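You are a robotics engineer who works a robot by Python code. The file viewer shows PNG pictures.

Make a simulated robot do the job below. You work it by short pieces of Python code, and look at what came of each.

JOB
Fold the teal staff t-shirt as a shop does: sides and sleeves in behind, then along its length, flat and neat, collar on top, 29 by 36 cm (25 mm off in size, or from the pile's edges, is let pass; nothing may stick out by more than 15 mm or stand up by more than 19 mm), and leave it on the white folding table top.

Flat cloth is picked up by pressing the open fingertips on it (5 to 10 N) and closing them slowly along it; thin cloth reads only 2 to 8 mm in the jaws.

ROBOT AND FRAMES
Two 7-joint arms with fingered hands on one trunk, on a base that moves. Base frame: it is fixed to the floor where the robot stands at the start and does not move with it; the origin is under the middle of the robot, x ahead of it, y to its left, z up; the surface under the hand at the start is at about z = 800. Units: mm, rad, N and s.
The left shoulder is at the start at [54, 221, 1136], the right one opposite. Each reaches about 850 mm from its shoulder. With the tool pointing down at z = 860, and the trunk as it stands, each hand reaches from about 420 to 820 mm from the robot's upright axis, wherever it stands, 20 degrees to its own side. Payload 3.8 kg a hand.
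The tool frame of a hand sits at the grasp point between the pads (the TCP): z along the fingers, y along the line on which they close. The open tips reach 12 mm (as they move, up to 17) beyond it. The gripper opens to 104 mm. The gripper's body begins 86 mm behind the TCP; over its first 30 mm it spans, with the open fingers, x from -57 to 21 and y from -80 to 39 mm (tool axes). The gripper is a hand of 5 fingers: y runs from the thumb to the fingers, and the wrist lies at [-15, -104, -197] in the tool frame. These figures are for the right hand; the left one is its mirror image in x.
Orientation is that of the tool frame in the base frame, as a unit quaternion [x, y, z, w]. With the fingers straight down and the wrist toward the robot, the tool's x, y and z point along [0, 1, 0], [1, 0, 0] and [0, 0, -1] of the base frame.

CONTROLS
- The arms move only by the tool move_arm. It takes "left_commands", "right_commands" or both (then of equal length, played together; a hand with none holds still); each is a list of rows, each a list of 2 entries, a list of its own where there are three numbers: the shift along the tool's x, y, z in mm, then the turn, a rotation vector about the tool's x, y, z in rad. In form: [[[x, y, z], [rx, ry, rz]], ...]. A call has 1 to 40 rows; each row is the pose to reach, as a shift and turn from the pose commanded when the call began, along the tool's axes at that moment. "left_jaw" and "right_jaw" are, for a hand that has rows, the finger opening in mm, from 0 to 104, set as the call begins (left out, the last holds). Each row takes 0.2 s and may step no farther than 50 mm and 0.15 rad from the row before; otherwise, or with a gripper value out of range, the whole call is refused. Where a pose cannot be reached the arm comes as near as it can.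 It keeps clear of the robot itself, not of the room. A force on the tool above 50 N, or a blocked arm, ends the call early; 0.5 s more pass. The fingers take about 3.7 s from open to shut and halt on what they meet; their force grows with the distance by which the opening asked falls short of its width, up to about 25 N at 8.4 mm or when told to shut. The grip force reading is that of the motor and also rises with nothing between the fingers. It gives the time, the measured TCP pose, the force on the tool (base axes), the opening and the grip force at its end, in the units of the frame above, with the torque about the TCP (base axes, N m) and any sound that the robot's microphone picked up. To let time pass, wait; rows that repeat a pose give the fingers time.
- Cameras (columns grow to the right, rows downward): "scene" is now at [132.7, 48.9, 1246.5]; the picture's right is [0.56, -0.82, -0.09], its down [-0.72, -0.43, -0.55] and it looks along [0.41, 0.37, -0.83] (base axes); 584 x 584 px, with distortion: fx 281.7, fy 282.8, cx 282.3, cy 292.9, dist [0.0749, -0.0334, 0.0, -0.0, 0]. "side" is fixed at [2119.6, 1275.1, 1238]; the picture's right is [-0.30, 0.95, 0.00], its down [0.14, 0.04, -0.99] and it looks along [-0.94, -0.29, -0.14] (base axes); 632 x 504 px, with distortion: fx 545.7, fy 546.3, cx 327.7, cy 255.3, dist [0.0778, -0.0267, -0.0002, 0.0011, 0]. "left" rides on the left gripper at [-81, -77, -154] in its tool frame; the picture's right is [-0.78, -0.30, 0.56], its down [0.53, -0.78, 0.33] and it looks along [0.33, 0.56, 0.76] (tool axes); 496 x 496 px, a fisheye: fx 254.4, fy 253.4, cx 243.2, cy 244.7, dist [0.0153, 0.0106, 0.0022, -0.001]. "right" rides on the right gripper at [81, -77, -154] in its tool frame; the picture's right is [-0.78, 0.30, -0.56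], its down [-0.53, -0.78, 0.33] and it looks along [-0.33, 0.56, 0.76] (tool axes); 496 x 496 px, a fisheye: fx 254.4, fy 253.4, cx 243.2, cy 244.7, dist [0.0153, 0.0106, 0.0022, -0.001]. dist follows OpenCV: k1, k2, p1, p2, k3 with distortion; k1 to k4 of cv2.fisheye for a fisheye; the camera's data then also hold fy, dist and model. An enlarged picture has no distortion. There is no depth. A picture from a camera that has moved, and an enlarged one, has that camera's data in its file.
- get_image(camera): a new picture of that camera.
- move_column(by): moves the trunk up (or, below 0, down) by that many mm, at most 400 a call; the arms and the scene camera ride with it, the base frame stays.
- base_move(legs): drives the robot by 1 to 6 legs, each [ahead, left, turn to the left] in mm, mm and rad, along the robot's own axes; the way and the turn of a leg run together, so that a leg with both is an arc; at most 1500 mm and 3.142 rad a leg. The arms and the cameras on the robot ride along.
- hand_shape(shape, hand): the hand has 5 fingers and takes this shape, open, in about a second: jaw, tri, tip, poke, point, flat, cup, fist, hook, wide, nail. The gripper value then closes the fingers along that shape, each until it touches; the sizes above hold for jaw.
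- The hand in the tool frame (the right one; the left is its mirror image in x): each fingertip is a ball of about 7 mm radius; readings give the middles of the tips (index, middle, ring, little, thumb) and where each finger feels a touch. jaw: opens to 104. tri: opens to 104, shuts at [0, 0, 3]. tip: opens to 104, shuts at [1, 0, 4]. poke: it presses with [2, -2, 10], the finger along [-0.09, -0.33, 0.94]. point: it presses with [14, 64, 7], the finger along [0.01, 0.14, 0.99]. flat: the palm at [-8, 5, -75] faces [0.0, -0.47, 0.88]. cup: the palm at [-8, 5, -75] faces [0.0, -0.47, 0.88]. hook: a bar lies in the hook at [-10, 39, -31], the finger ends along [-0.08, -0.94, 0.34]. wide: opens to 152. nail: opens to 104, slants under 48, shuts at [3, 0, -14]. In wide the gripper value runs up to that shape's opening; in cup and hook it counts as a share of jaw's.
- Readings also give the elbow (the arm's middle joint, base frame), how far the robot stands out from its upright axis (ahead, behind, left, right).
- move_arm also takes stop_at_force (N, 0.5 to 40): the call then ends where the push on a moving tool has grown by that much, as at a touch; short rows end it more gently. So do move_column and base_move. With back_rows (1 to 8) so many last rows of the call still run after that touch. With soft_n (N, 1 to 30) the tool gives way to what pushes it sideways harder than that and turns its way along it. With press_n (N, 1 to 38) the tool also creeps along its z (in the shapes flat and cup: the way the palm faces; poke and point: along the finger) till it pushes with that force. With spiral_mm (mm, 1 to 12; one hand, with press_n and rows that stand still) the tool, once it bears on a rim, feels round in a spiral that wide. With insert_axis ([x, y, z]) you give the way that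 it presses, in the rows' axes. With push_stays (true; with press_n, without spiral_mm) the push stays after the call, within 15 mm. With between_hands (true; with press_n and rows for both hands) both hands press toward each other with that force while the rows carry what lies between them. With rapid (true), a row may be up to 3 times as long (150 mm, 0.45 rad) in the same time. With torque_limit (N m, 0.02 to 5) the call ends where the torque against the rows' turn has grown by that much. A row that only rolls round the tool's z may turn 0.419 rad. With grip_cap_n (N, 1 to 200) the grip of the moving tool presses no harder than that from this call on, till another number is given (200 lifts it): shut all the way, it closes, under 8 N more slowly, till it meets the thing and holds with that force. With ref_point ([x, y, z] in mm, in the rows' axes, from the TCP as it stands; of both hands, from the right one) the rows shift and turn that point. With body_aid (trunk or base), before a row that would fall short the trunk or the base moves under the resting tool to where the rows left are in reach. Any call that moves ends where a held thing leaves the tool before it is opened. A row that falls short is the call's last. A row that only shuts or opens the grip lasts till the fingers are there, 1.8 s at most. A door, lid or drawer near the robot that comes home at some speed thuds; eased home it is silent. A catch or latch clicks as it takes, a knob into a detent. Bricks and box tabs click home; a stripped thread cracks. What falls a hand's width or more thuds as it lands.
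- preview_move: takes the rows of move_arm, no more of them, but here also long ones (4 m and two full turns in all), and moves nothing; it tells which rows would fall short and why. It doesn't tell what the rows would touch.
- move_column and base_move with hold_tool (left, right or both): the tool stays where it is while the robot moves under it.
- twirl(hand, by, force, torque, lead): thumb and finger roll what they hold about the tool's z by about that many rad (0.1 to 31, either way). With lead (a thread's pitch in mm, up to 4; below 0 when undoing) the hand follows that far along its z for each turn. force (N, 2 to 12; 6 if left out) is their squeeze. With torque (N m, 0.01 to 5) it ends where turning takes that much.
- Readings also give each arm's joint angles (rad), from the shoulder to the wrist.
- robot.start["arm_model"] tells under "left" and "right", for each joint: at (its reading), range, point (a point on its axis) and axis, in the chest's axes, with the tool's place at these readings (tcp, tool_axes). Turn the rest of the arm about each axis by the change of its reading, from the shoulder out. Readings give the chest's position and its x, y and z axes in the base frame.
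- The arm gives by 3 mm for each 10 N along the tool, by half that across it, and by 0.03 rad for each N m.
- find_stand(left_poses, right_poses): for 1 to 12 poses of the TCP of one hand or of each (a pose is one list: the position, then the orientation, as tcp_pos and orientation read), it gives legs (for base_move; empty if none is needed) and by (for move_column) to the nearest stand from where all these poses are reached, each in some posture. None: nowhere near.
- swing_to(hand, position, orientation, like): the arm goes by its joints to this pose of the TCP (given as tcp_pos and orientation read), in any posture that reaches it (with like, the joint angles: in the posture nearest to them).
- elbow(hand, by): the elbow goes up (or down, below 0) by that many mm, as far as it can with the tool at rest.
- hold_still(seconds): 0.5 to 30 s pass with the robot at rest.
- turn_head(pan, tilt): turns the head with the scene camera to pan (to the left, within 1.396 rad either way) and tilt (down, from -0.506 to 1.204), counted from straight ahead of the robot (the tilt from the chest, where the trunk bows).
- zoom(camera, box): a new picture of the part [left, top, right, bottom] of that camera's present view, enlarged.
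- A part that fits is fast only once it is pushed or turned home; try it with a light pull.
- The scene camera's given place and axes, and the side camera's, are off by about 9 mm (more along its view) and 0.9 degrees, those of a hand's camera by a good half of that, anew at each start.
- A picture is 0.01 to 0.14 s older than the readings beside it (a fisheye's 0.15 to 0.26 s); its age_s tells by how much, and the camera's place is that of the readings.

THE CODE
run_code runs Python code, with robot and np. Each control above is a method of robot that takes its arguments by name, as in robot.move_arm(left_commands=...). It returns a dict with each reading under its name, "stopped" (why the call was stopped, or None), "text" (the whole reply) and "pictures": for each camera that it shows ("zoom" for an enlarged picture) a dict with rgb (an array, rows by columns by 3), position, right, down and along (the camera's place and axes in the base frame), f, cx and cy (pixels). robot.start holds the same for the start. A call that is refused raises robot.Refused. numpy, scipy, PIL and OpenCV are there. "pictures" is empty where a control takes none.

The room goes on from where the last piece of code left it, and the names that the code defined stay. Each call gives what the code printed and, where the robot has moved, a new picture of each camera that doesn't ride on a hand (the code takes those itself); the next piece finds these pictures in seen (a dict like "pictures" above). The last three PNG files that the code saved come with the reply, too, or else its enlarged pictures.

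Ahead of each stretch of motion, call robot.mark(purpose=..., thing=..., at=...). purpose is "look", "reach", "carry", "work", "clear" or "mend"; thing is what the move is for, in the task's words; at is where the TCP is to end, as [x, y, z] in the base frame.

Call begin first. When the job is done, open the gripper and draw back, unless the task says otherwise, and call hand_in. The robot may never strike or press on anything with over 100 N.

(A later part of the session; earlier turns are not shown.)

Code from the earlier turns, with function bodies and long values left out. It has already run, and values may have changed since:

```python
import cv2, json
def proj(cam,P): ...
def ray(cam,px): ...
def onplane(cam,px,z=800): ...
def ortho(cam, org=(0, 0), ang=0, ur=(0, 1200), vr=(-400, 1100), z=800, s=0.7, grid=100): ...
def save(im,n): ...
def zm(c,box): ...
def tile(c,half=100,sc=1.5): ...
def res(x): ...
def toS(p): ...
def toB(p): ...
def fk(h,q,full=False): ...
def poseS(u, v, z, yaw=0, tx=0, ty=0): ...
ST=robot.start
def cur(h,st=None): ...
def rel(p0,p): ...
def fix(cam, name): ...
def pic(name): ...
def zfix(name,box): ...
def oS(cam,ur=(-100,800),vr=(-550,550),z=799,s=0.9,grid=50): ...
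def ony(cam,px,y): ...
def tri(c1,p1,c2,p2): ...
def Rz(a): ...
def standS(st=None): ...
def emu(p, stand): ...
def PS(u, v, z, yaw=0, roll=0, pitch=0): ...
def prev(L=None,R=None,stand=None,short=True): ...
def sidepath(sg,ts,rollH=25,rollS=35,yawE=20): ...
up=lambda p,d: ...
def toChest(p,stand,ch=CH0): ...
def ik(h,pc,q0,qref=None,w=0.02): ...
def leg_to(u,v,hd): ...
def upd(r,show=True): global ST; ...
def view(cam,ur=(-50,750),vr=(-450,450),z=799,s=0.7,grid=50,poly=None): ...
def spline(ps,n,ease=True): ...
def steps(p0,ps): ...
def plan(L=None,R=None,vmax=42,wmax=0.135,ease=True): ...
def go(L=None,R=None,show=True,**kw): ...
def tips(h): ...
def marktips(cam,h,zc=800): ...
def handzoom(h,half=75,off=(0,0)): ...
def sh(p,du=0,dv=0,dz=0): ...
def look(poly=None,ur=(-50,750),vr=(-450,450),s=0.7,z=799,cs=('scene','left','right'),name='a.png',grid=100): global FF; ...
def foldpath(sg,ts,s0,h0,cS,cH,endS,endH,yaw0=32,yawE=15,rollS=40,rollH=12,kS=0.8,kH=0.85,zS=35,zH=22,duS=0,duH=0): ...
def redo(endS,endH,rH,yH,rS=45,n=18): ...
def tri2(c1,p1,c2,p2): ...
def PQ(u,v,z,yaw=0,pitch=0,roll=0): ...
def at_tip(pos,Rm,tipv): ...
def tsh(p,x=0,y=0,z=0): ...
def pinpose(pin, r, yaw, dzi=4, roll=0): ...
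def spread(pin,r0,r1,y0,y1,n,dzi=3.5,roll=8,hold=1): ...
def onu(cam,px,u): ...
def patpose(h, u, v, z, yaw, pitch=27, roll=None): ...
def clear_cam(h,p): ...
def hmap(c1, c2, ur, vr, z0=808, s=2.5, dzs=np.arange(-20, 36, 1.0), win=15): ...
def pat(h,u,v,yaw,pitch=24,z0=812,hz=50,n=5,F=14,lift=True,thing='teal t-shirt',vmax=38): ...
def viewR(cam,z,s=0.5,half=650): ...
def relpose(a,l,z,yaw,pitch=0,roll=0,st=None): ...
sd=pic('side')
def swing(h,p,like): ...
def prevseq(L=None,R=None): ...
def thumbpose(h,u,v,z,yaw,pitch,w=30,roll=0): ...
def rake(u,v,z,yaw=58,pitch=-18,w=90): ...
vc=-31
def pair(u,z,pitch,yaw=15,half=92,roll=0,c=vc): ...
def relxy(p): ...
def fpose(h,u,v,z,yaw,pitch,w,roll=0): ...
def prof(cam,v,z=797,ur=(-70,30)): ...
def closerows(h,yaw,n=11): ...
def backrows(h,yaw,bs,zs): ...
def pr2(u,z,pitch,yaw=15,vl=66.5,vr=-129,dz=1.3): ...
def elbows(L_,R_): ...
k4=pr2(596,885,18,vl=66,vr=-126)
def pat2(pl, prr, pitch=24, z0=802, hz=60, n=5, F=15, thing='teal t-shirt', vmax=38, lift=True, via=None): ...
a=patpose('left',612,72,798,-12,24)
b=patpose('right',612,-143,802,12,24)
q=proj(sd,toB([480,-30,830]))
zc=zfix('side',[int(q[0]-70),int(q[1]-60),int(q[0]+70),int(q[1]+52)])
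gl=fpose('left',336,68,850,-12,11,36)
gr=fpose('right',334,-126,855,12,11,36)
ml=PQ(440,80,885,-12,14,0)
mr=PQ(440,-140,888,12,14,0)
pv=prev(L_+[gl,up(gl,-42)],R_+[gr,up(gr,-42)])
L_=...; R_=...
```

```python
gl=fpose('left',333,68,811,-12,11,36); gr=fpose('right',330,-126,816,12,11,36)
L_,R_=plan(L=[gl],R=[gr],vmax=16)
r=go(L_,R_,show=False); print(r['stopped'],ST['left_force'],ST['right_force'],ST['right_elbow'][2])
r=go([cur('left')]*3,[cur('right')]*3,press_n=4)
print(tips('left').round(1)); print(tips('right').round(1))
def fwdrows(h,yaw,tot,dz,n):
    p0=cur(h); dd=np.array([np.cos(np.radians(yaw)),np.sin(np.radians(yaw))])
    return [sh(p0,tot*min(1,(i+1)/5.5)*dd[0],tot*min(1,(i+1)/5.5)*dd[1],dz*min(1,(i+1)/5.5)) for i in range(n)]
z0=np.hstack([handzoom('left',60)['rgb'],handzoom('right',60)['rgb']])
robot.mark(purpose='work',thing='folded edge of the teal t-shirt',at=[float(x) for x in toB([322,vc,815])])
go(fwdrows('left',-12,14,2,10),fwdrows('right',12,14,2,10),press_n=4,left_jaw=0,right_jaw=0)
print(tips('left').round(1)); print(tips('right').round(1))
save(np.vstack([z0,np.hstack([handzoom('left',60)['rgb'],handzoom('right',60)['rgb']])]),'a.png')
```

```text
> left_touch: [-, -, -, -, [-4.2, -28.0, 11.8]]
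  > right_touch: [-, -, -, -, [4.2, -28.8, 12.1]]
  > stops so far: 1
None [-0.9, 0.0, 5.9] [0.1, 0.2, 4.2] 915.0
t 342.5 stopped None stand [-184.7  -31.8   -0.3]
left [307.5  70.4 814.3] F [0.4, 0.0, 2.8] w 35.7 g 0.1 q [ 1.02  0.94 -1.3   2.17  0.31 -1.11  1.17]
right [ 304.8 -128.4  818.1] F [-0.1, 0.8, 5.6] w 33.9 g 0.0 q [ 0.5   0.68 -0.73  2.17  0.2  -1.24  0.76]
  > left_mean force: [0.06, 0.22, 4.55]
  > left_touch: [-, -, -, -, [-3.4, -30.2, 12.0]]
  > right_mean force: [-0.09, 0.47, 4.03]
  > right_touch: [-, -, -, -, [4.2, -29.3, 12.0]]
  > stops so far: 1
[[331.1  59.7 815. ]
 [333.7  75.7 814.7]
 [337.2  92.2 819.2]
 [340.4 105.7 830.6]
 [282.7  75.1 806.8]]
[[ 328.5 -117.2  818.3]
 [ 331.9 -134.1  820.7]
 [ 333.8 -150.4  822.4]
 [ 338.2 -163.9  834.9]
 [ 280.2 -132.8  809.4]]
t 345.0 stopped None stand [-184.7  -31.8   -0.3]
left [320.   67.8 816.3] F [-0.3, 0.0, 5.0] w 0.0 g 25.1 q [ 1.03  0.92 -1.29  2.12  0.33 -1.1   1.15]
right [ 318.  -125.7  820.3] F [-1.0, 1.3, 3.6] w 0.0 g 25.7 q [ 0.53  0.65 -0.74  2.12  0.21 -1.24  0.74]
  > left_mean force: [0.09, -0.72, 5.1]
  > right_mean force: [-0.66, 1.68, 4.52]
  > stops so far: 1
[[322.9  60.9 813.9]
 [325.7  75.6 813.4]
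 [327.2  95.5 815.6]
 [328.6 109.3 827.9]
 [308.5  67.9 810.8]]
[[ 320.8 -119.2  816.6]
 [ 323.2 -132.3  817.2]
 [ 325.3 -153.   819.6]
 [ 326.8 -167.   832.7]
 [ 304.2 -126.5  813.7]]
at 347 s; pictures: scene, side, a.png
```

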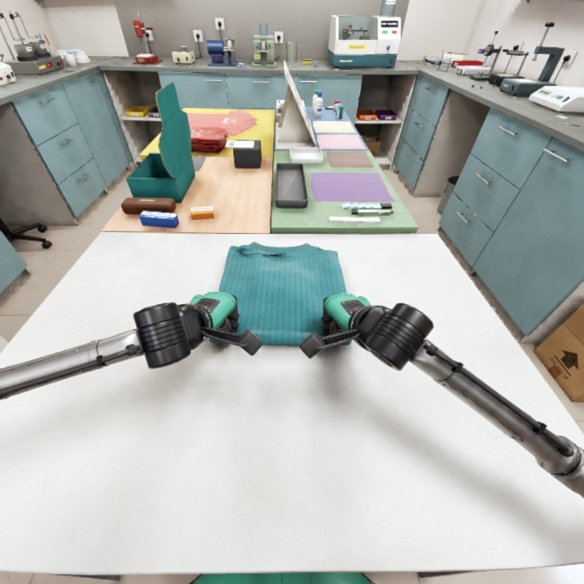

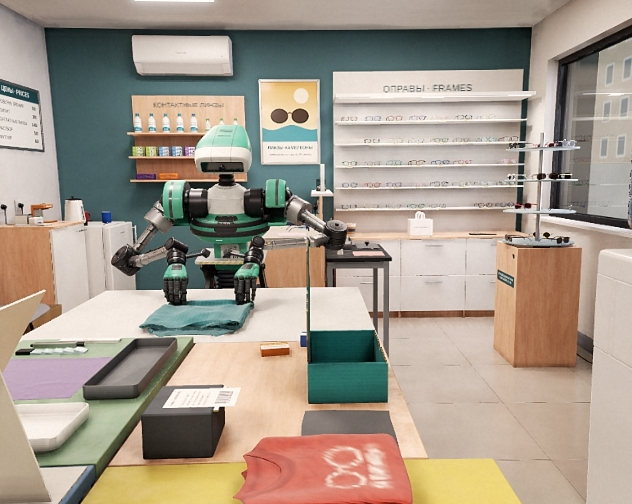

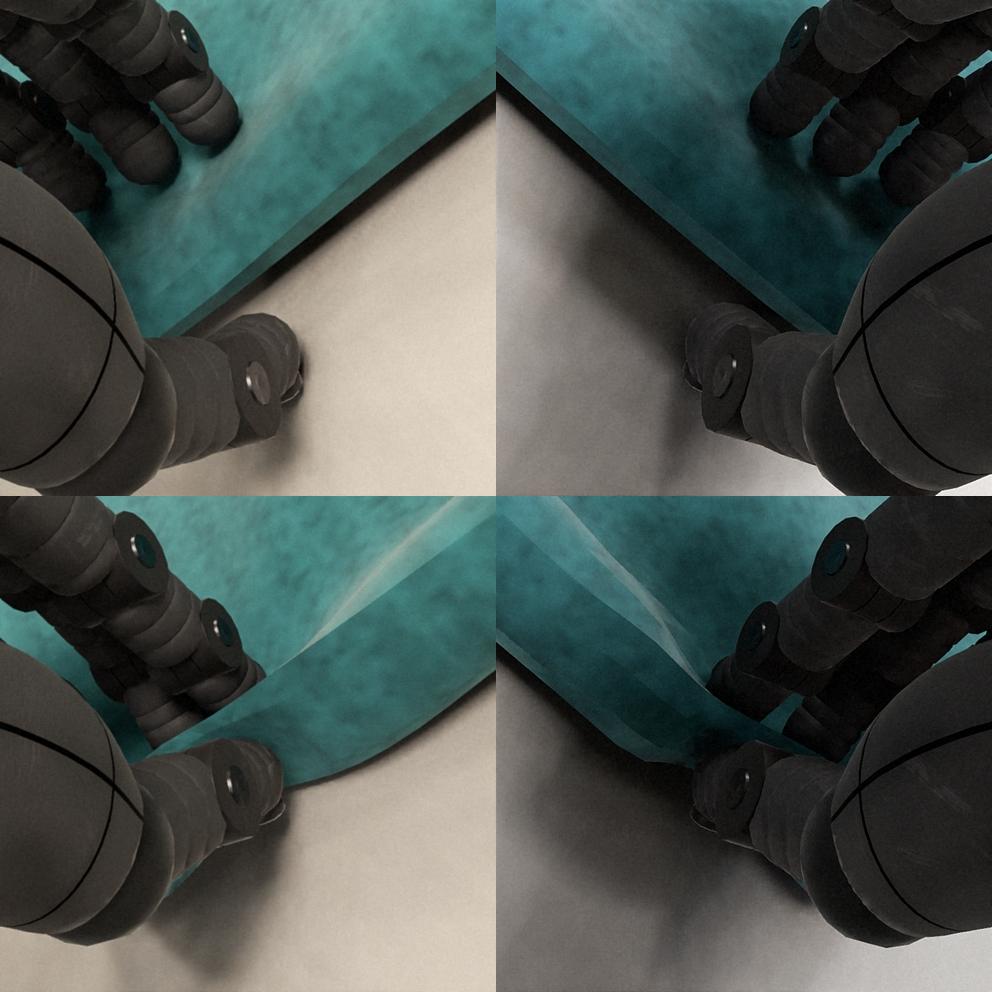

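```python
a,b=cur('left'),cur('right')
robot.mark(purpose='carry',thing='folded teal t-shirt, slid to the table edge',at=[float(x) for x in toB([20,vc,822])])
go([sh(a,-1,0,4),sh(a,-4,0,8)],[sh(b,-1,0,4),sh(b,-4,0,8)],show=False)
leg=leg_to(-478,standS()[1],np.degrees(standS()[2])); print(leg)
upd(robot.base_move(legs=[leg]))
look(ur=(-80,450),vr=(-250,200),s=1.2,z=806,grid=50)
q=proj(sd,toB([200,-30,830])); zc=zfix('side',[int(q[0]-65),int(q[1]-55),int(q[0]+65),int(q[1]+49)])
save(zc['rgb'],'b.png'); save(np.hstack([handzoom('left',70)['rgb'],handzoom('right',70)['rgb']]),'c.png')
```

```text
> stops so far: 1
[-293.2888210177149, -1.7018425080427024, 0.0]
t 350.5 stopped None stand [-476.9  -34.3   -0.2]
left [ 23.3  66.2 823.6] F [0.1, -0.1, 0.7] w 0.0 g 24.9 q [ 1.04  0.92 -1.28  2.15  0.35 -1.12  1.14]
right [  21.2 -127.5  826.6] F [-0.3, 1.0, 0.1] w 0.0 g 24.8 q [ 0.54  0.65 -0.73  2.15  0.22 -1.26  0.74]
at 351 s; pictures: scene, side, a.png, b.png, c.png
```

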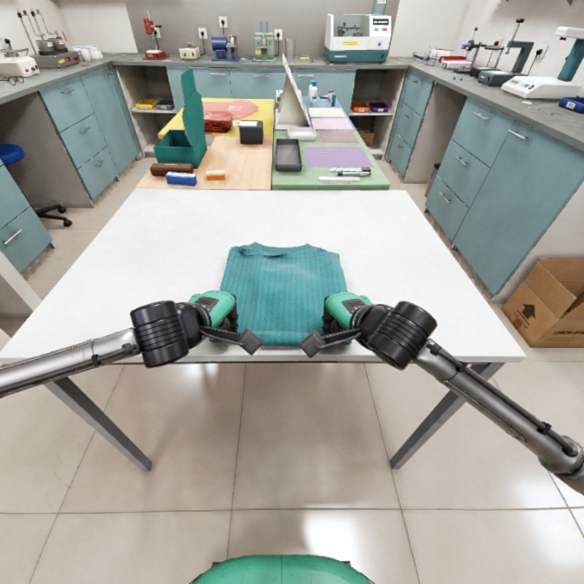

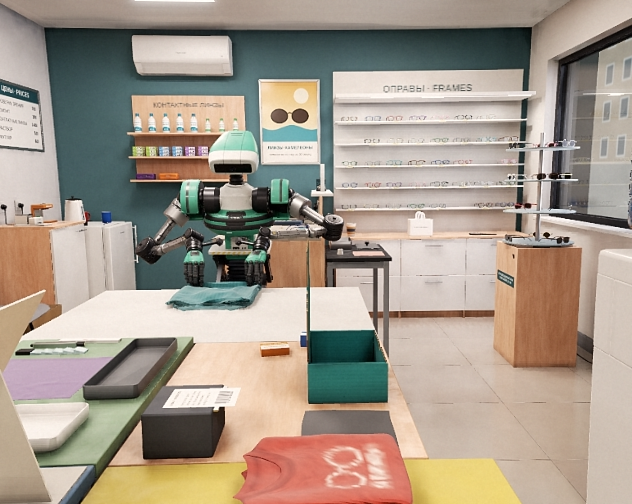

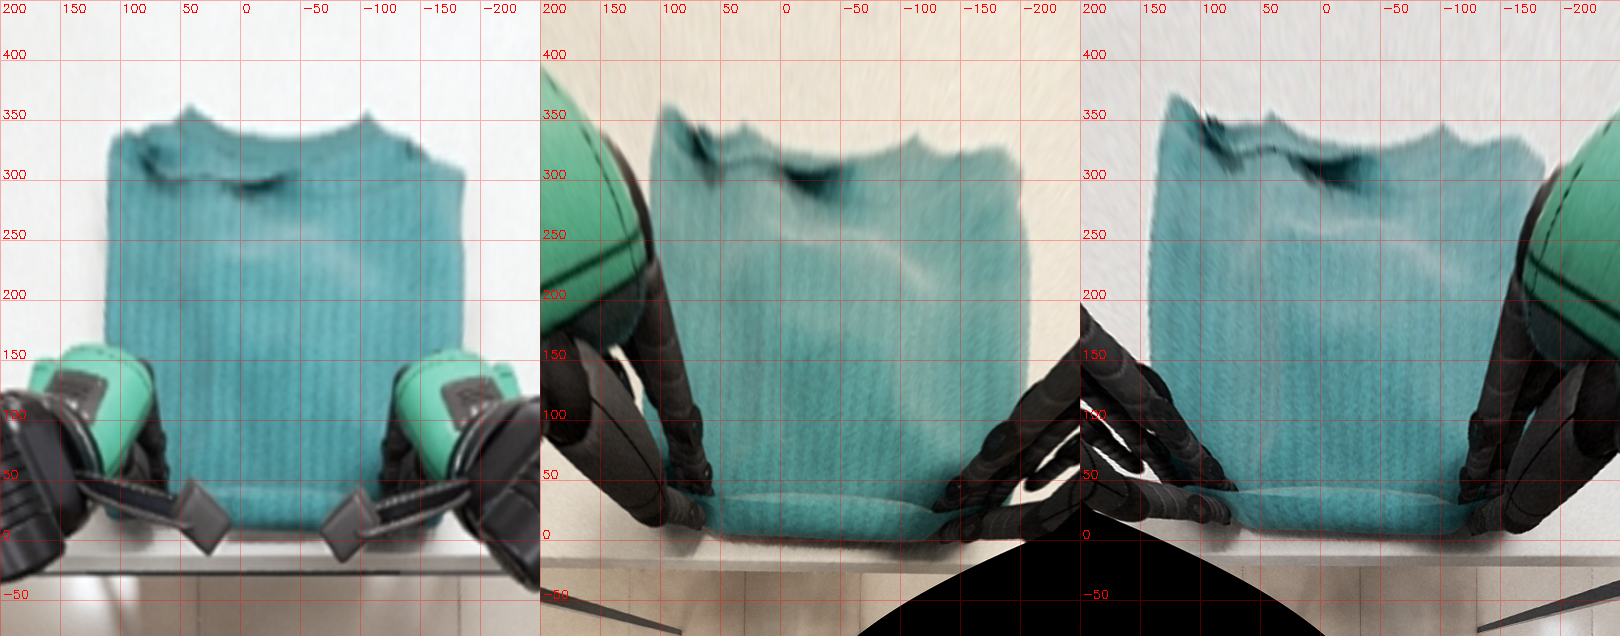

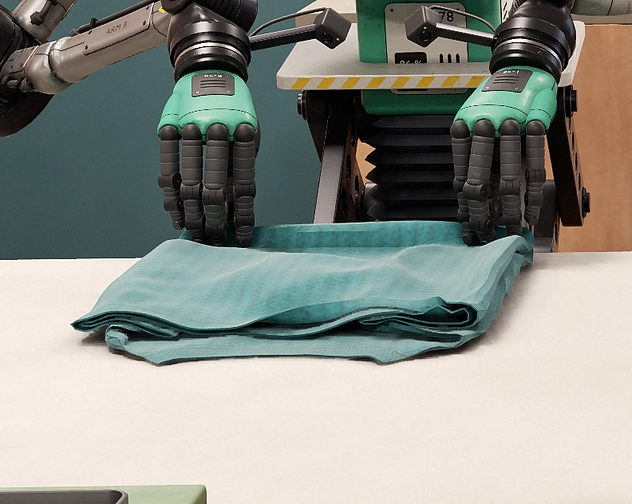

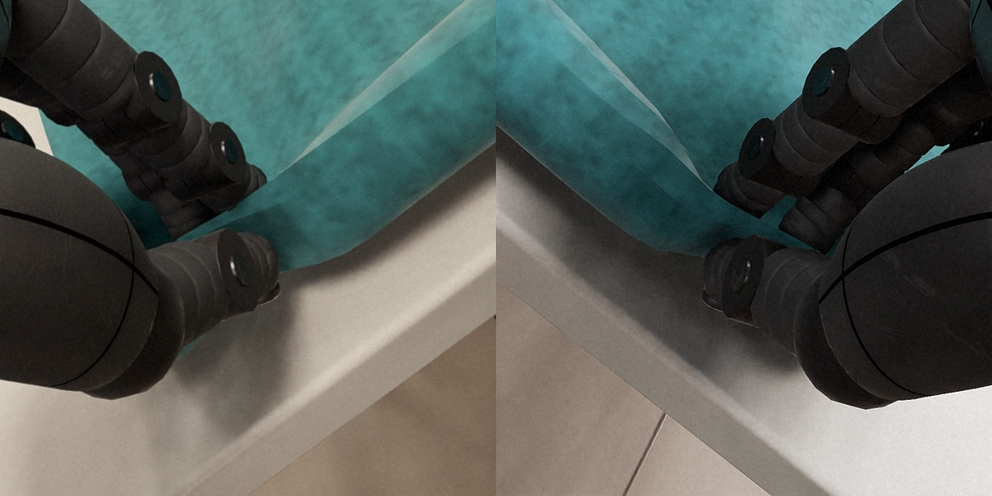

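```python
print({k:v for k,v in ST.items() if k not in ('text','pictures')})
look(ur=(-100,550),vr=(-350,300),s=0.9,z=805,grid=50)
save(np.hstack([cv2.resize(FF[c]['rgb'],(584,584)) for c in ('scene','left','right')]),'b.png')
```

```text
{'stopped': None, 'time': 350.5, 'left_tcp_pos': [201.2, 346.0, 823.6], 'left_orientation': [0.661, 0.744, 0.071, 0.065], 'left_force': [0.1, -0.1, 0.7], 'left_moment': [-0.02, 0.02, 0.0], 'left_gripper_width': 0.0, 'left_finger_force': 24.9, 'left_shape': 'jaw', 'left_fingertips': [[-8.5, 3.8, 4.7], [7.4, 3.1, 4.8], [27.2, 0.2, 0.6], [42.3, 2.0, -11.6], [-2.9, -11.8, 3.1]], 'left_joint angles': [1.04, 0.923, -1.279, 2.147, 0.347, -1.119, 1.145], 'left_elbow': [-176.9, 572.9, 1014.0], 'right_tcp_pos': [261.7, 161.9, 826.6], 'right_orientation': [0.492, 0.865, 0.083, 0.05], 'right_force': [-0.3, 1.0, 0.1], 'right_moment': [-0.05, -0.1, -0.07], 'right_gripper_width': 0.0, 'right_finger_force': 24.8, 'right_shape': 'jaw', 'right_fingertips': [[7.4, 1.5, 3.6], [-12.7, 0.9, 4.3], [-28.2, 1.2, 1.1], [-42.3, 2.3, -11.9], [2.1, -14.7, 3.8]], 'right_joint angles': [0.536, 0.651, -0.728, 2.147, 0.222, -1.264, 0.737], 'right_elbow': [38.0, -220.0, 914.9], 'trunk travel left (down, up)': [-213.0, 244.0], 'robot x, y, heading': [-239.8, 89.3, 0.326], 'stands out': [540.0, 380.0, 510.0, 460.0], 'chest position': [-227.3, 94.7, 1139.8], 'chest axes': [[0.9366, 0.3145, -0.1545], [-0.3183, 0.948, 0.0], [0.1465, 0.0492, 0.988]], 'head pan, tilt': [0.0, 0.6], 'arm_model': {'left': {'at': [-0.67457, 1.1877, 1.5961, 2.02074, 1.59122, -1.69855, 0.07365], 'range': [[-1.15192, 2.96706], [-0.40143, 2.56563], [-2.56563, 2.56563], [0.03491, 2.51327], [-2.86234, 2.86234], [-2.00713, 2.00713], [-3.00197, 3.00197]], 'point': [[39.7, 151.9, 0.2], [39.7, 221.0, 0.3],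 [19.3, 302.2, -25.3], [-11.9, 502.9, -63.1], [52.6, 525.3, 21.9], [187.5, 510.4, 198.9], [226.6, 510.3, 160.2]], 'axis': [[0.0, -1.0, -0.0001], [0.7811, 0.0001, -0.6244], [0.2334, -0.9275, 0.2919], [0.7955, 0.0096, -0.6059], [-0.605, 0.067, -0.7934], [-0.0493, -0.9977, -0.0467], [-0.7112, 0.0023, 0.703]], 'slides': [False, False, False, False, False, False, False], 'tcp': [319.5, 494.7, 18.9], 'tool_axes': [[-0.0024, 1.0, -0.0057], [0.9894, 0.0032, 0.1448], [0.1449, -0.0053, -0.9894]]}, 'right': {'at': [1.78792, 0.37996, -1.26187, 1.74585, -2.08759, 1.7188, -1.90712], 'range': [[-1.15192, 2.96706], [-0.40143, 2.56563], [-2.56563, 2.56563], [0.03491, 2.51327], [-2.86234, 2.86234], [-2.00713, 2.00713], [-3.00197, 3.00197]], 'point': [[39.7, -152.2, 0.2], [39.7, -221.2, 0.2], [119.2, -253.7, 17.7], [312.8, -303.4, 69.7], [353.0, -211.4, 112.4], [379.1, -2.7, 186.5], [418.4, -2.6, 148.0]], 'axis': [[0.0, -1.0, -0.0001], [0.2156, 0.0001, -0.9765], [0.9069, -0.3709, 0.2002], [-0.3155, -0.2825, 0.9059], [0.1172, 0.9357, 0.3326], [-0.6628, 0.3231, -0.6754], [0.7142, 0.0018, -0.7]], 'slides': [False, False, False, False, False, False, False], 'tcp': [511.7, 12.4, 7.0], 'tool_axes': [[-0.0064, 1.0, -0.004], [0.9888, 0.007, 0.1491], [0.1491, -0.003, -0.9888]]}}, "left joints allow a turn about the tool's z of": [3.84, -1.92], "right joints allow a turn about the tool's z of": [1.571, -3.84], 'left_mean force': [0.09, -0.72, 5.1], 'right_mean force': [-0.66, 1.68, 4.52], 'stopped in row 5 (left hand)': 'the held thing left the tool; the commanded pose is now the measured one', 'stopped in row 3 (left hand)': 'the held thing left the tool; the commanded pose is now the measured one', 'cut short': 'leg 1', 'the right forearm leant on something, up to 29 N': '', 'stops so far': 1, 'stopped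 in row 20 (right hand)': 'the arm was blocked; the commanded pose is now the measured one', 'right_touch': [None, None, None, None, [4.2, -29.3, 12.0]], 'left_touch': [None, None, None, None, [-3.4, -30.2, 12.0]]}
at 351 s; pictures: a.png, b.png
```

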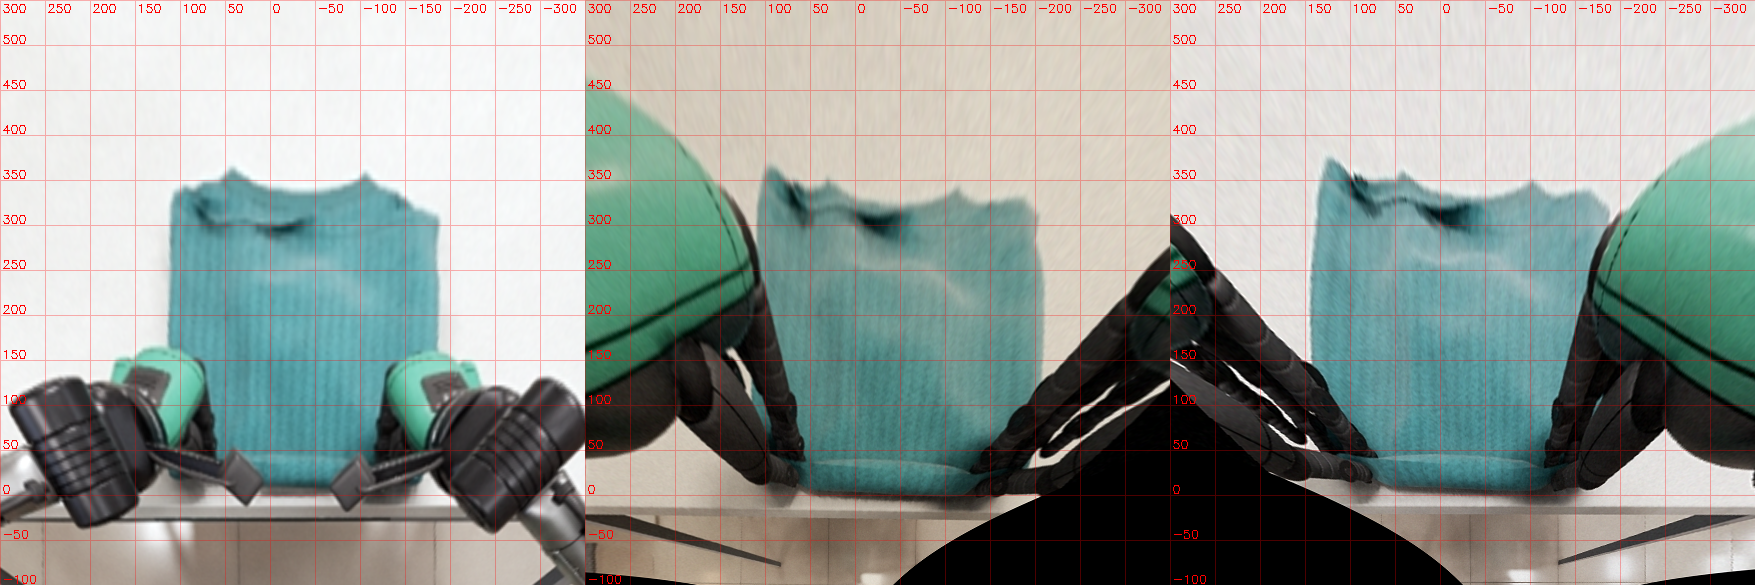

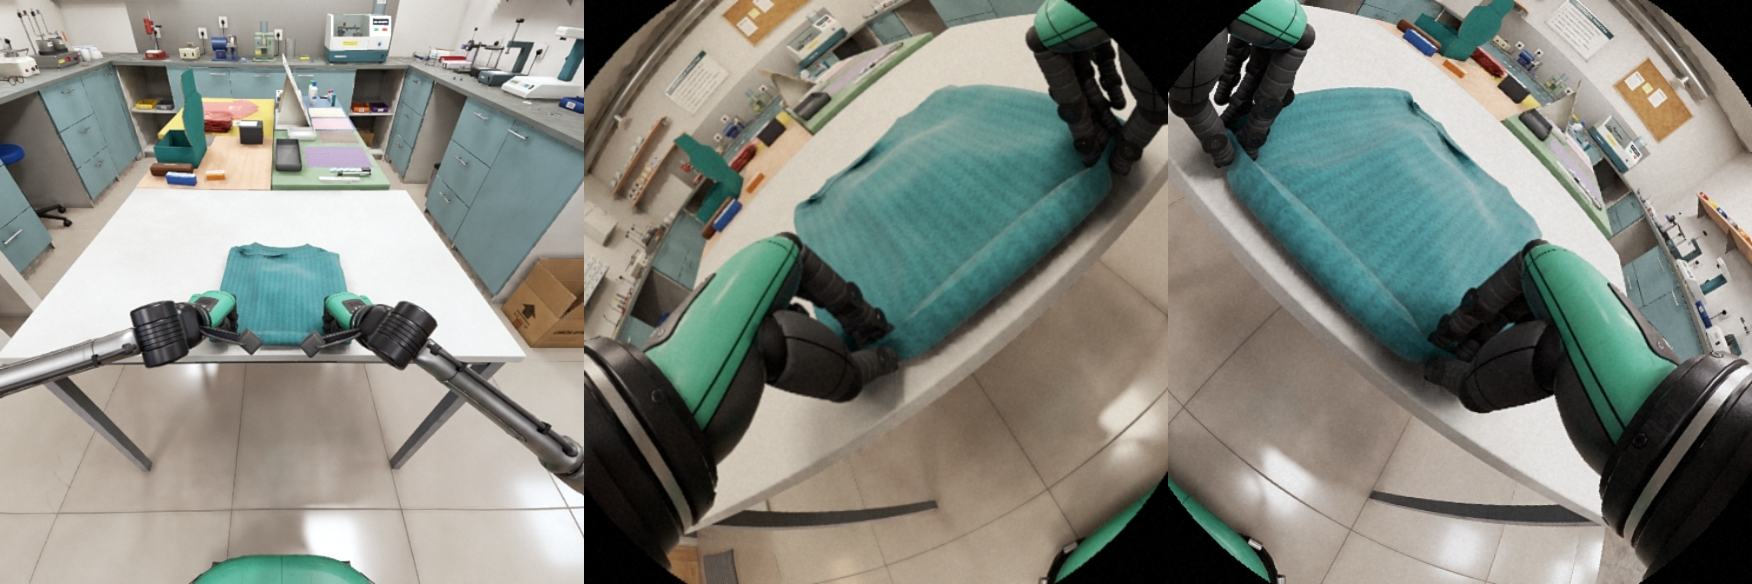

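```python
zl=handzoom('left',110); zr=handzoom('right',110)
save(np.hstack([marktips(zl,'left'),marktips(zr,'right')]),'a.png')
print(tips('left').round(1)); print(tips('right').round(1))
for h,v,y,z in (('left',56,-15,811),('right',-126,15,815)):
    p=fpose(h,39,v,z,y,35,58)
    print(h,toS(p[0]).round(1),'thumb',toS(p[0]+p[1]@np.array([0,-36.8,2.7])).round(1),clear_cam(h,p))
HL=fpose('left',39,56,811,-15,35,58); HR=fpose('right',39,-126,815,15,35,58)
print(prev([up(HL,30),HL],[up(HR,30),HR]))
elbows([up(HL,30),HL],[up(HR,30),HR])
zs=zfix('side',[250,230,370,330]) if False else None
```

```text
[[ 26.1  57.  819.7]
 [ 28.8  72.6 819.5]
 [ 29.3  92.8 823. ]
 [ 32.  107.7 835.2]
 [ 12.   65.7 818.3]]
[[  21.8 -119.9  823.3]
 [  25.4 -139.6  822.6]
 [  28.3 -154.8  825.9]
 [  29.8 -168.9  838.9]
 [   7.3 -128.3  820. ]]
left [  7.8  61.8 793.5] thumb [-19.9  69.2 770.1] (array([-159.,   23.,  875.]), array([-180.,  128.,  895.]))
right [   7.8 -131.8  797.5] thumb [ -19.9 -139.2  774.1] (array([-159.,  -93.,  879.]), array([-180., -198.,  899.]))
every row is in reach
left elbow z [998. 986.]
right elbow z [908. 901.]
at 351 s; pictures: scene, side, a.png
```

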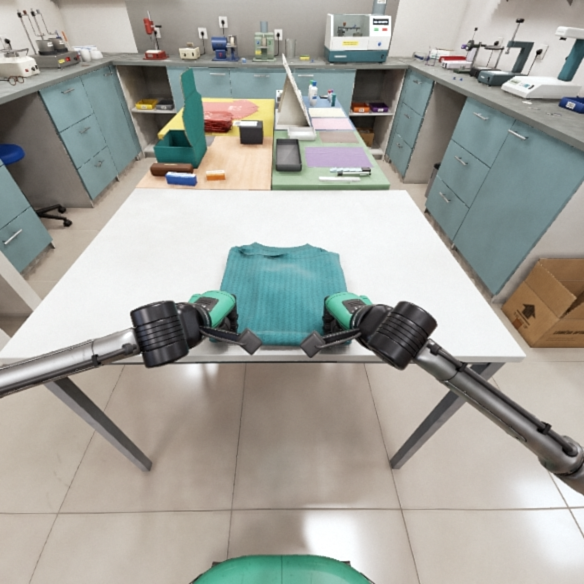

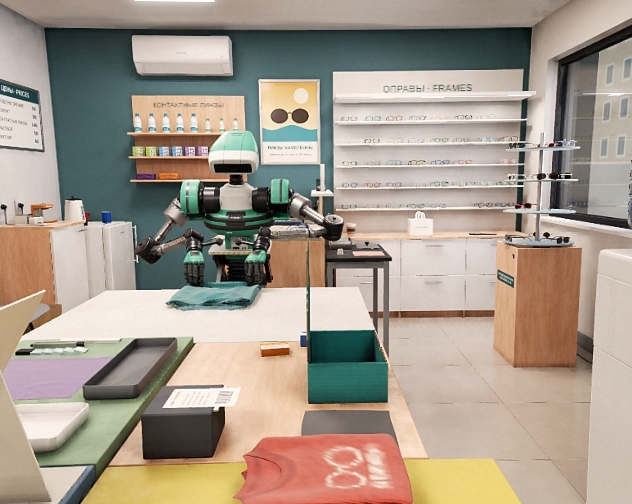

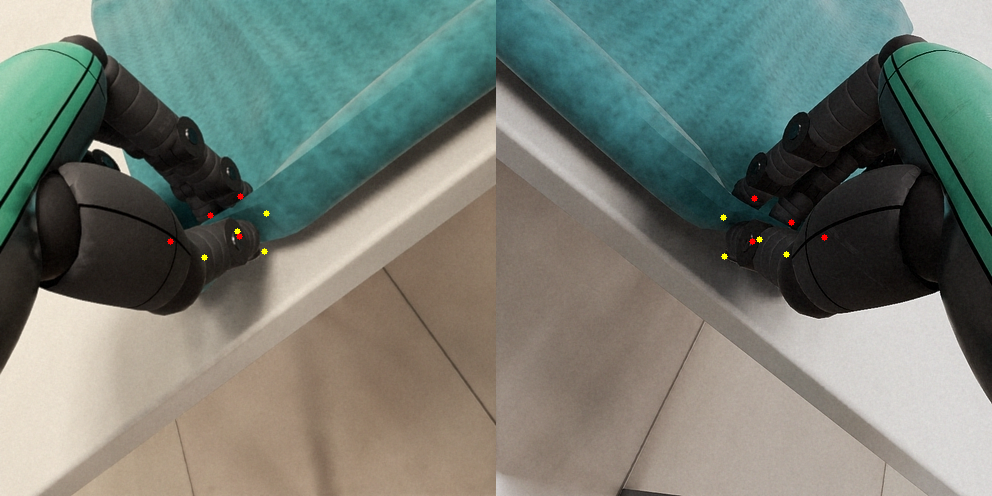

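```python
a,b=cur('left'),cur('right')
robot.mark(purpose='work',thing='teal t-shirt',at=[float(x) for x in sh(a,-8,0,-3)[0]])
go([sh(a,-4,0,-2),sh(a,-8,0,-3)],[sh(b,-4,0,-2),sh(b,-8,0,-3)],show=False)
a,b=cur('left'),cur('right')
HL=fpose('left',41,57,811,-15,35,58); HR=fpose('right',41,-127,815,15,35,58)
hovL=sh(HL,-3,0,24); hovR=sh(HR,-3,0,24)
midL=PQ(8,64,826,-13,20); midR=PQ(7,-129,829,13,20)
L_=[a,a,a]+spline([a,midL,hovL],8); R_=[b,b,b]+spline([b,midR,hovR],8)
for i,p in enumerate(L_):
    w=min(58,5.6*(i+1))
    print(i,w,toS(p[0]+p[1]@np.array([0,-(w/2+7.8),2.7])).round(),toS(p[0]+p[1]@np.array([0,(w/2+7),3.8])).round())
print(prev(L_,R_))
robot.mark(purpose='reach',thing='fold edge of the teal t-shirt',at=[float(x) for x in HL[0]])
r=go(L_,R_,left_jaw=58,right_jaw=58)
print(tips('left').round(1)); print(tips('right').round(1))
zl=handzoom('left',110); zr=handzoom('right',110)
save(np.hstack([marktips(zl,'left'),marktips(zr,'right')]),'b.png')
look(ur=(-100,450),vr=(-300,250),s=1.0,z=805,grid=50)
```

```text
> stops so far: 1
0 5.6 [  7.  69. 816.] [ 27.  64. 819.]
1 11.2 [  4.  69. 815.] [ 30.  64. 819.]
2 16.799999999999997 [  2.  70. 815.] [ 32.  63. 820.]
3 22.4 [ -3.  70. 816.] [ 32.  62. 823.]
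4 28.0 [ -9.  69. 816.] [ 32.  60. 827.]
5 33.599999999999994 [-14.  69. 815.] [ 31.  59. 830.]
6 39.199999999999996 [-16.  69. 813.] [ 33.  58. 833.]
7 44.8 [-18.  69. 808.] [ 34.  56. 834.]
8 50.4 [-19.  70. 803.] [ 36.  56. 835.]
9 56.0 [-21.  70. 798.] [ 37.  55. 836.]
10 58 [-21.  70. 794.] [ 37.  55. 835.]
every row is in reach
t 355.2 stopped None stand [-476.5  -34.3   -0.2]
left [  5.9  61.8 816.8] F [-0.3, -0.4, -0.1] w 57.4 g 0.1 q [ 0.75  1.02 -1.31  2.23 -0.47 -0.92  1.53]
right [   6.7 -133.   821.9] F [-0.5, 0.5, -0.2] w 57.7 g 0.2 q [ 0.16  0.76 -0.66  2.24 -0.37 -0.76  1.02]
  > stops so far: 1
[[ 35.1  48.2 834.1]
 [ 39.5  63.6 834.2]
 [ 41.5  79.9 836.9]
 [ 41.3  96.1 848.2]
 [-21.7  69.5 793.3]]
[[  35.9 -119.3  839.3]
 [  39.8 -135.5  839.2]
 [  43.3 -152.6  843. ]
 [  41.7 -168.4  854.6]
 [ -21.1 -140.6  798.8]]
at 355 s; pictures: scene, side, b.png, a.png
```

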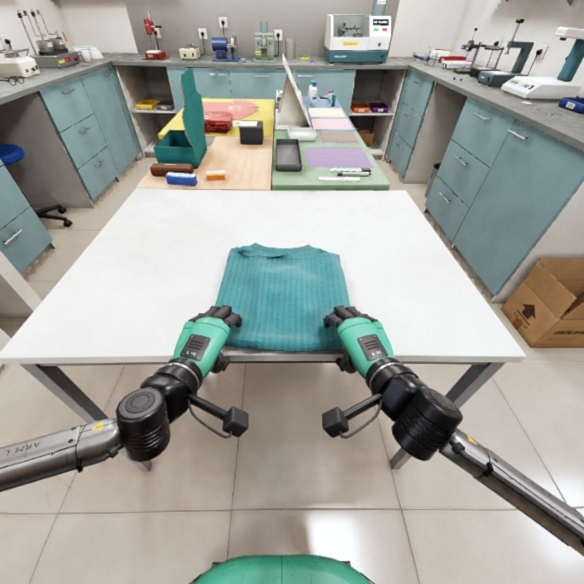

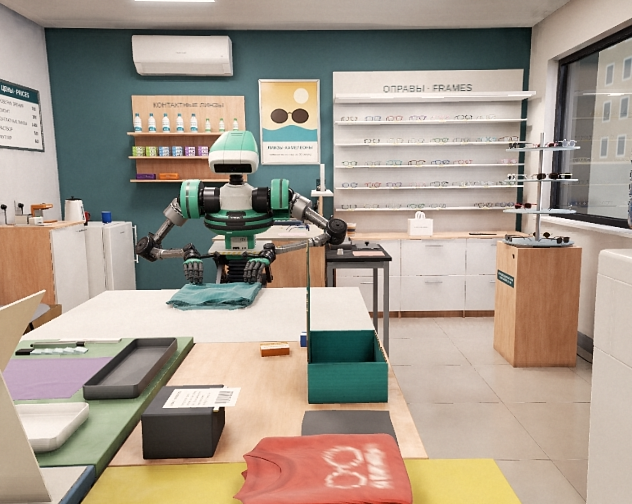

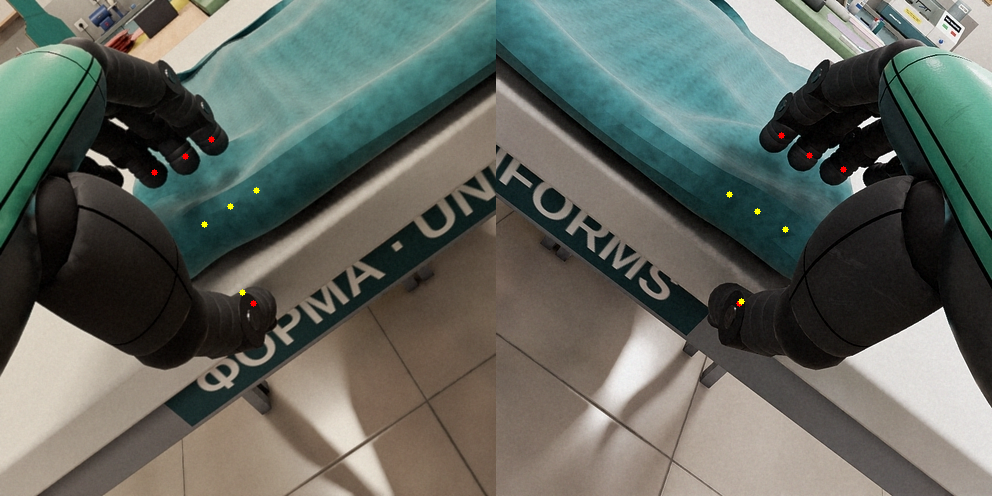

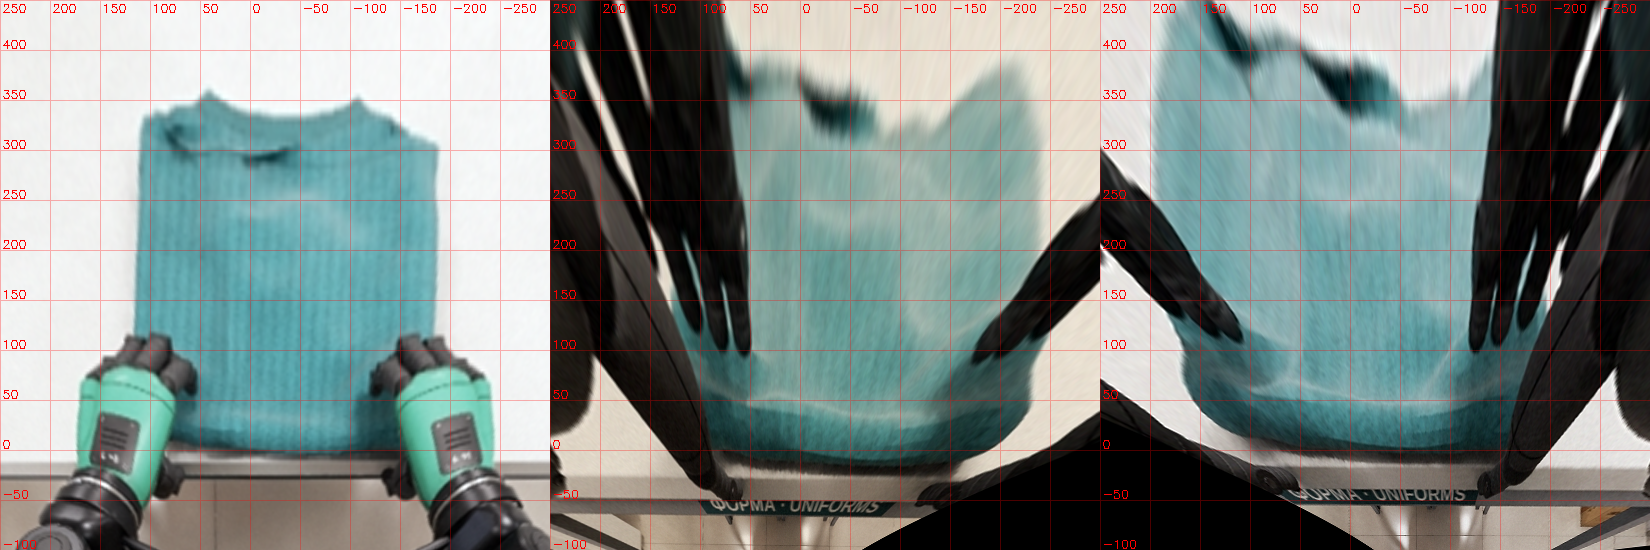

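```python
a,b=cur('left'),cur('right')
L_=[sh(a,1,0,-10),sh(a,1.5,0,-18),sh(a,1.5,0,-22)]; R_=[sh(b,1,0,-10),sh(b,1,0,-19),sh(b,1,0,-23)]
r=go(L_,R_)
print(tips('left').round(1)[[0,1,2,4]]); print(tips('right').round(1)[[0,1,2,4]])
if not r['stopped'] and max(np.linalg.norm(r['left_force']),np.linalg.norm(r['right_force']))<12:
    r=go([cur('left')]*4,[cur('right')]*4,press_n=5)
    print(tips('left').round(1)[[0,1,2,4]]); print(tips('right').round(1)[[0,1,2,4]])
zl=handzoom('left',110); zr=handzoom('right',110)
save(np.hstack([marktips(zl,'left'),marktips(zr,'right')]),'b.png')
```

```text
t 356.2 stopped None stand [-476.5  -34.3   -0.2]
left [  7.9  62.5 795.3] F [-0.3, -0.1, 1.3] w 57.4 g 0.0 q [ 0.74  1.   -1.34  2.17 -0.53 -0.9   1.58]
right [   7.3 -133.1  798.9] F [-0.4, 0.7, 2.3] w 58.1 g 0.0 q [ 0.12  0.73 -0.66  2.18 -0.44 -0.7   1.04]
  > stops so far: 1
[[ 37.1  49.  812.8]
 [ 41.5  64.3 812.8]
 [ 43.4  80.6 815.4]
 [-19.6  70.1 771.8]]
[[  37.6 -119.   817.3]
 [  41.6 -135.4  816.7]
 [  43.8 -152.8  820.1]
 [ -20.5 -140.7  775.7]]
t 357.5 stopped None stand [-476.5  -34.3   -0.2]
left [  8.6  62.5 793.8] F [-1.1, -0.1, 3.1] w 57.7 g 0.1 q [ 0.73  0.99 -1.34  2.16 -0.54 -0.9   1.59]
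right [   8.8 -132.9  798.1] F [-0.7, 0.7, 3.9] w 57.4 g 0.2 q [ 0.12  0.73 -0.66  2.17 -0.45 -0.69  1.05]
  > left_mean force: [-0.81, -0.22, 2.37]
  > right_mean force: [-0.77, 0.74, 3.03]
  > stops so far: 1
[[ 37.8  49.  811.4]
 [ 42.2  64.3 811.4]
 [ 44.1  80.6 814. ]
 [-18.8  70.1 770.1]]
[[  37.4 -118.4  815.3]
 [  42.3 -134.9  815.6]
 [  45.2 -152.6  819.4]
 [ -19.  -140.6  774.8]]
at 358 s; pictures: scene, side, b.png
```

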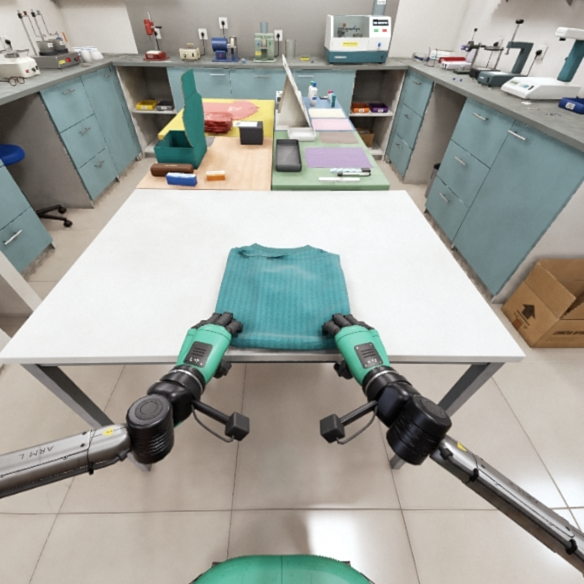

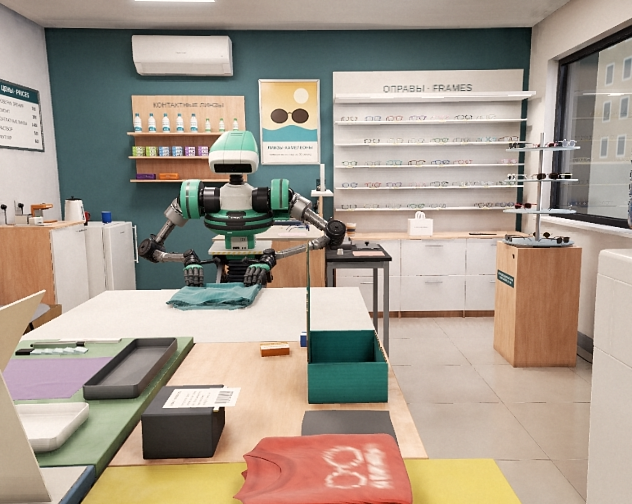

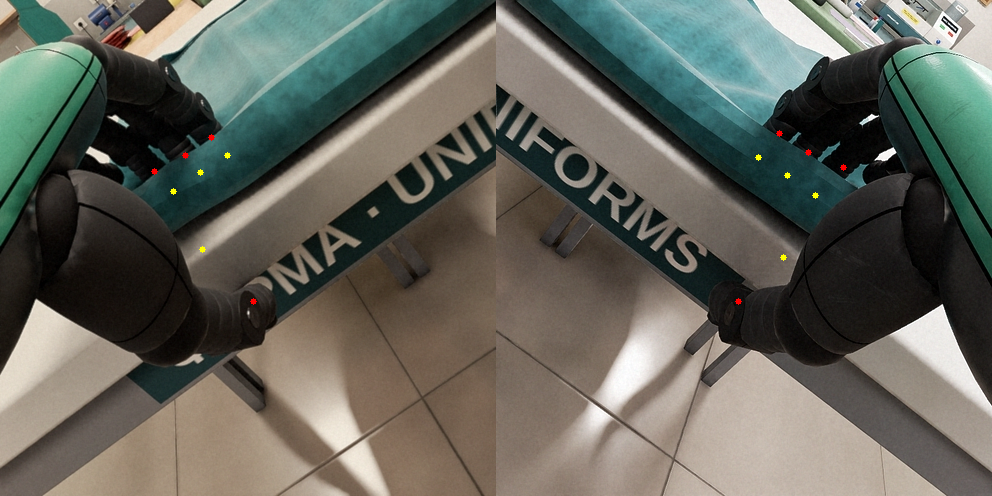

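```python
n=13
bs=[min(23,4+1.95*i) for i in range(n)]; zs=[min(10.5,1.15*i) for i in range(n)]
L_=backrows('left',-15,bs,zs); R_=backrows('right',15,bs,zs)
robot.mark(purpose='reach',thing='fold edge of the teal t-shirt',at=[float(x) for x in L_[-1][0]])
r=go(L_,R_,left_jaw=0,right_jaw=0,press_n=5)
print(tips('left').round(1)[[0,1,2,4]]); print(tips('right').round(1)[[0,1,2,4]])
zl=handzoom('left',110); zr=handzoom('right',110)
save(np.hstack([marktips(zl,'left'),marktips(zr,'right')]),'b.png')
look(ur=(-100,450),vr=(-300,250),s=1.0,z=805,grid=50)
```

```text
t 360.8 stopped None stand [-476.5  -34.3   -0.2]
left [-12.4  66.3 808.6] F [3.5, -2.9, 8.5] w 18.9 g 0.1 q [ 0.7   1.05 -1.33  2.26 -0.56 -0.94  1.59]
right [ -11.7 -136.9  808.9] F [-1.5, 3.0, 8.4] w 4.9 g 4.9 q [ 0.05  0.77 -0.63  2.25 -0.47 -0.71  1.06]
  > left_mean force: [3.17, -2.88, 8.59]
  > right_mean force: [-0.51, 3.99, 8.28]
  > right_touch: [-, -, -, -, [-1.4, -1.1, 8.0]]
  > stops so far: 1
[[ -4.5  57.7 810.4]
 [  1.4  73.6 810.8]
 [  0.1  91.6 811.1]
 [-33.9  72.3 789. ]]
[[   3.7 -126.4  816.2]
 [   7.2 -142.8  815.9]
 [   8.2 -159.7  815.5]
 [ -14.4 -138.2  801.1]]
at 362 s; pictures: scene, side, b.png, a.png
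```

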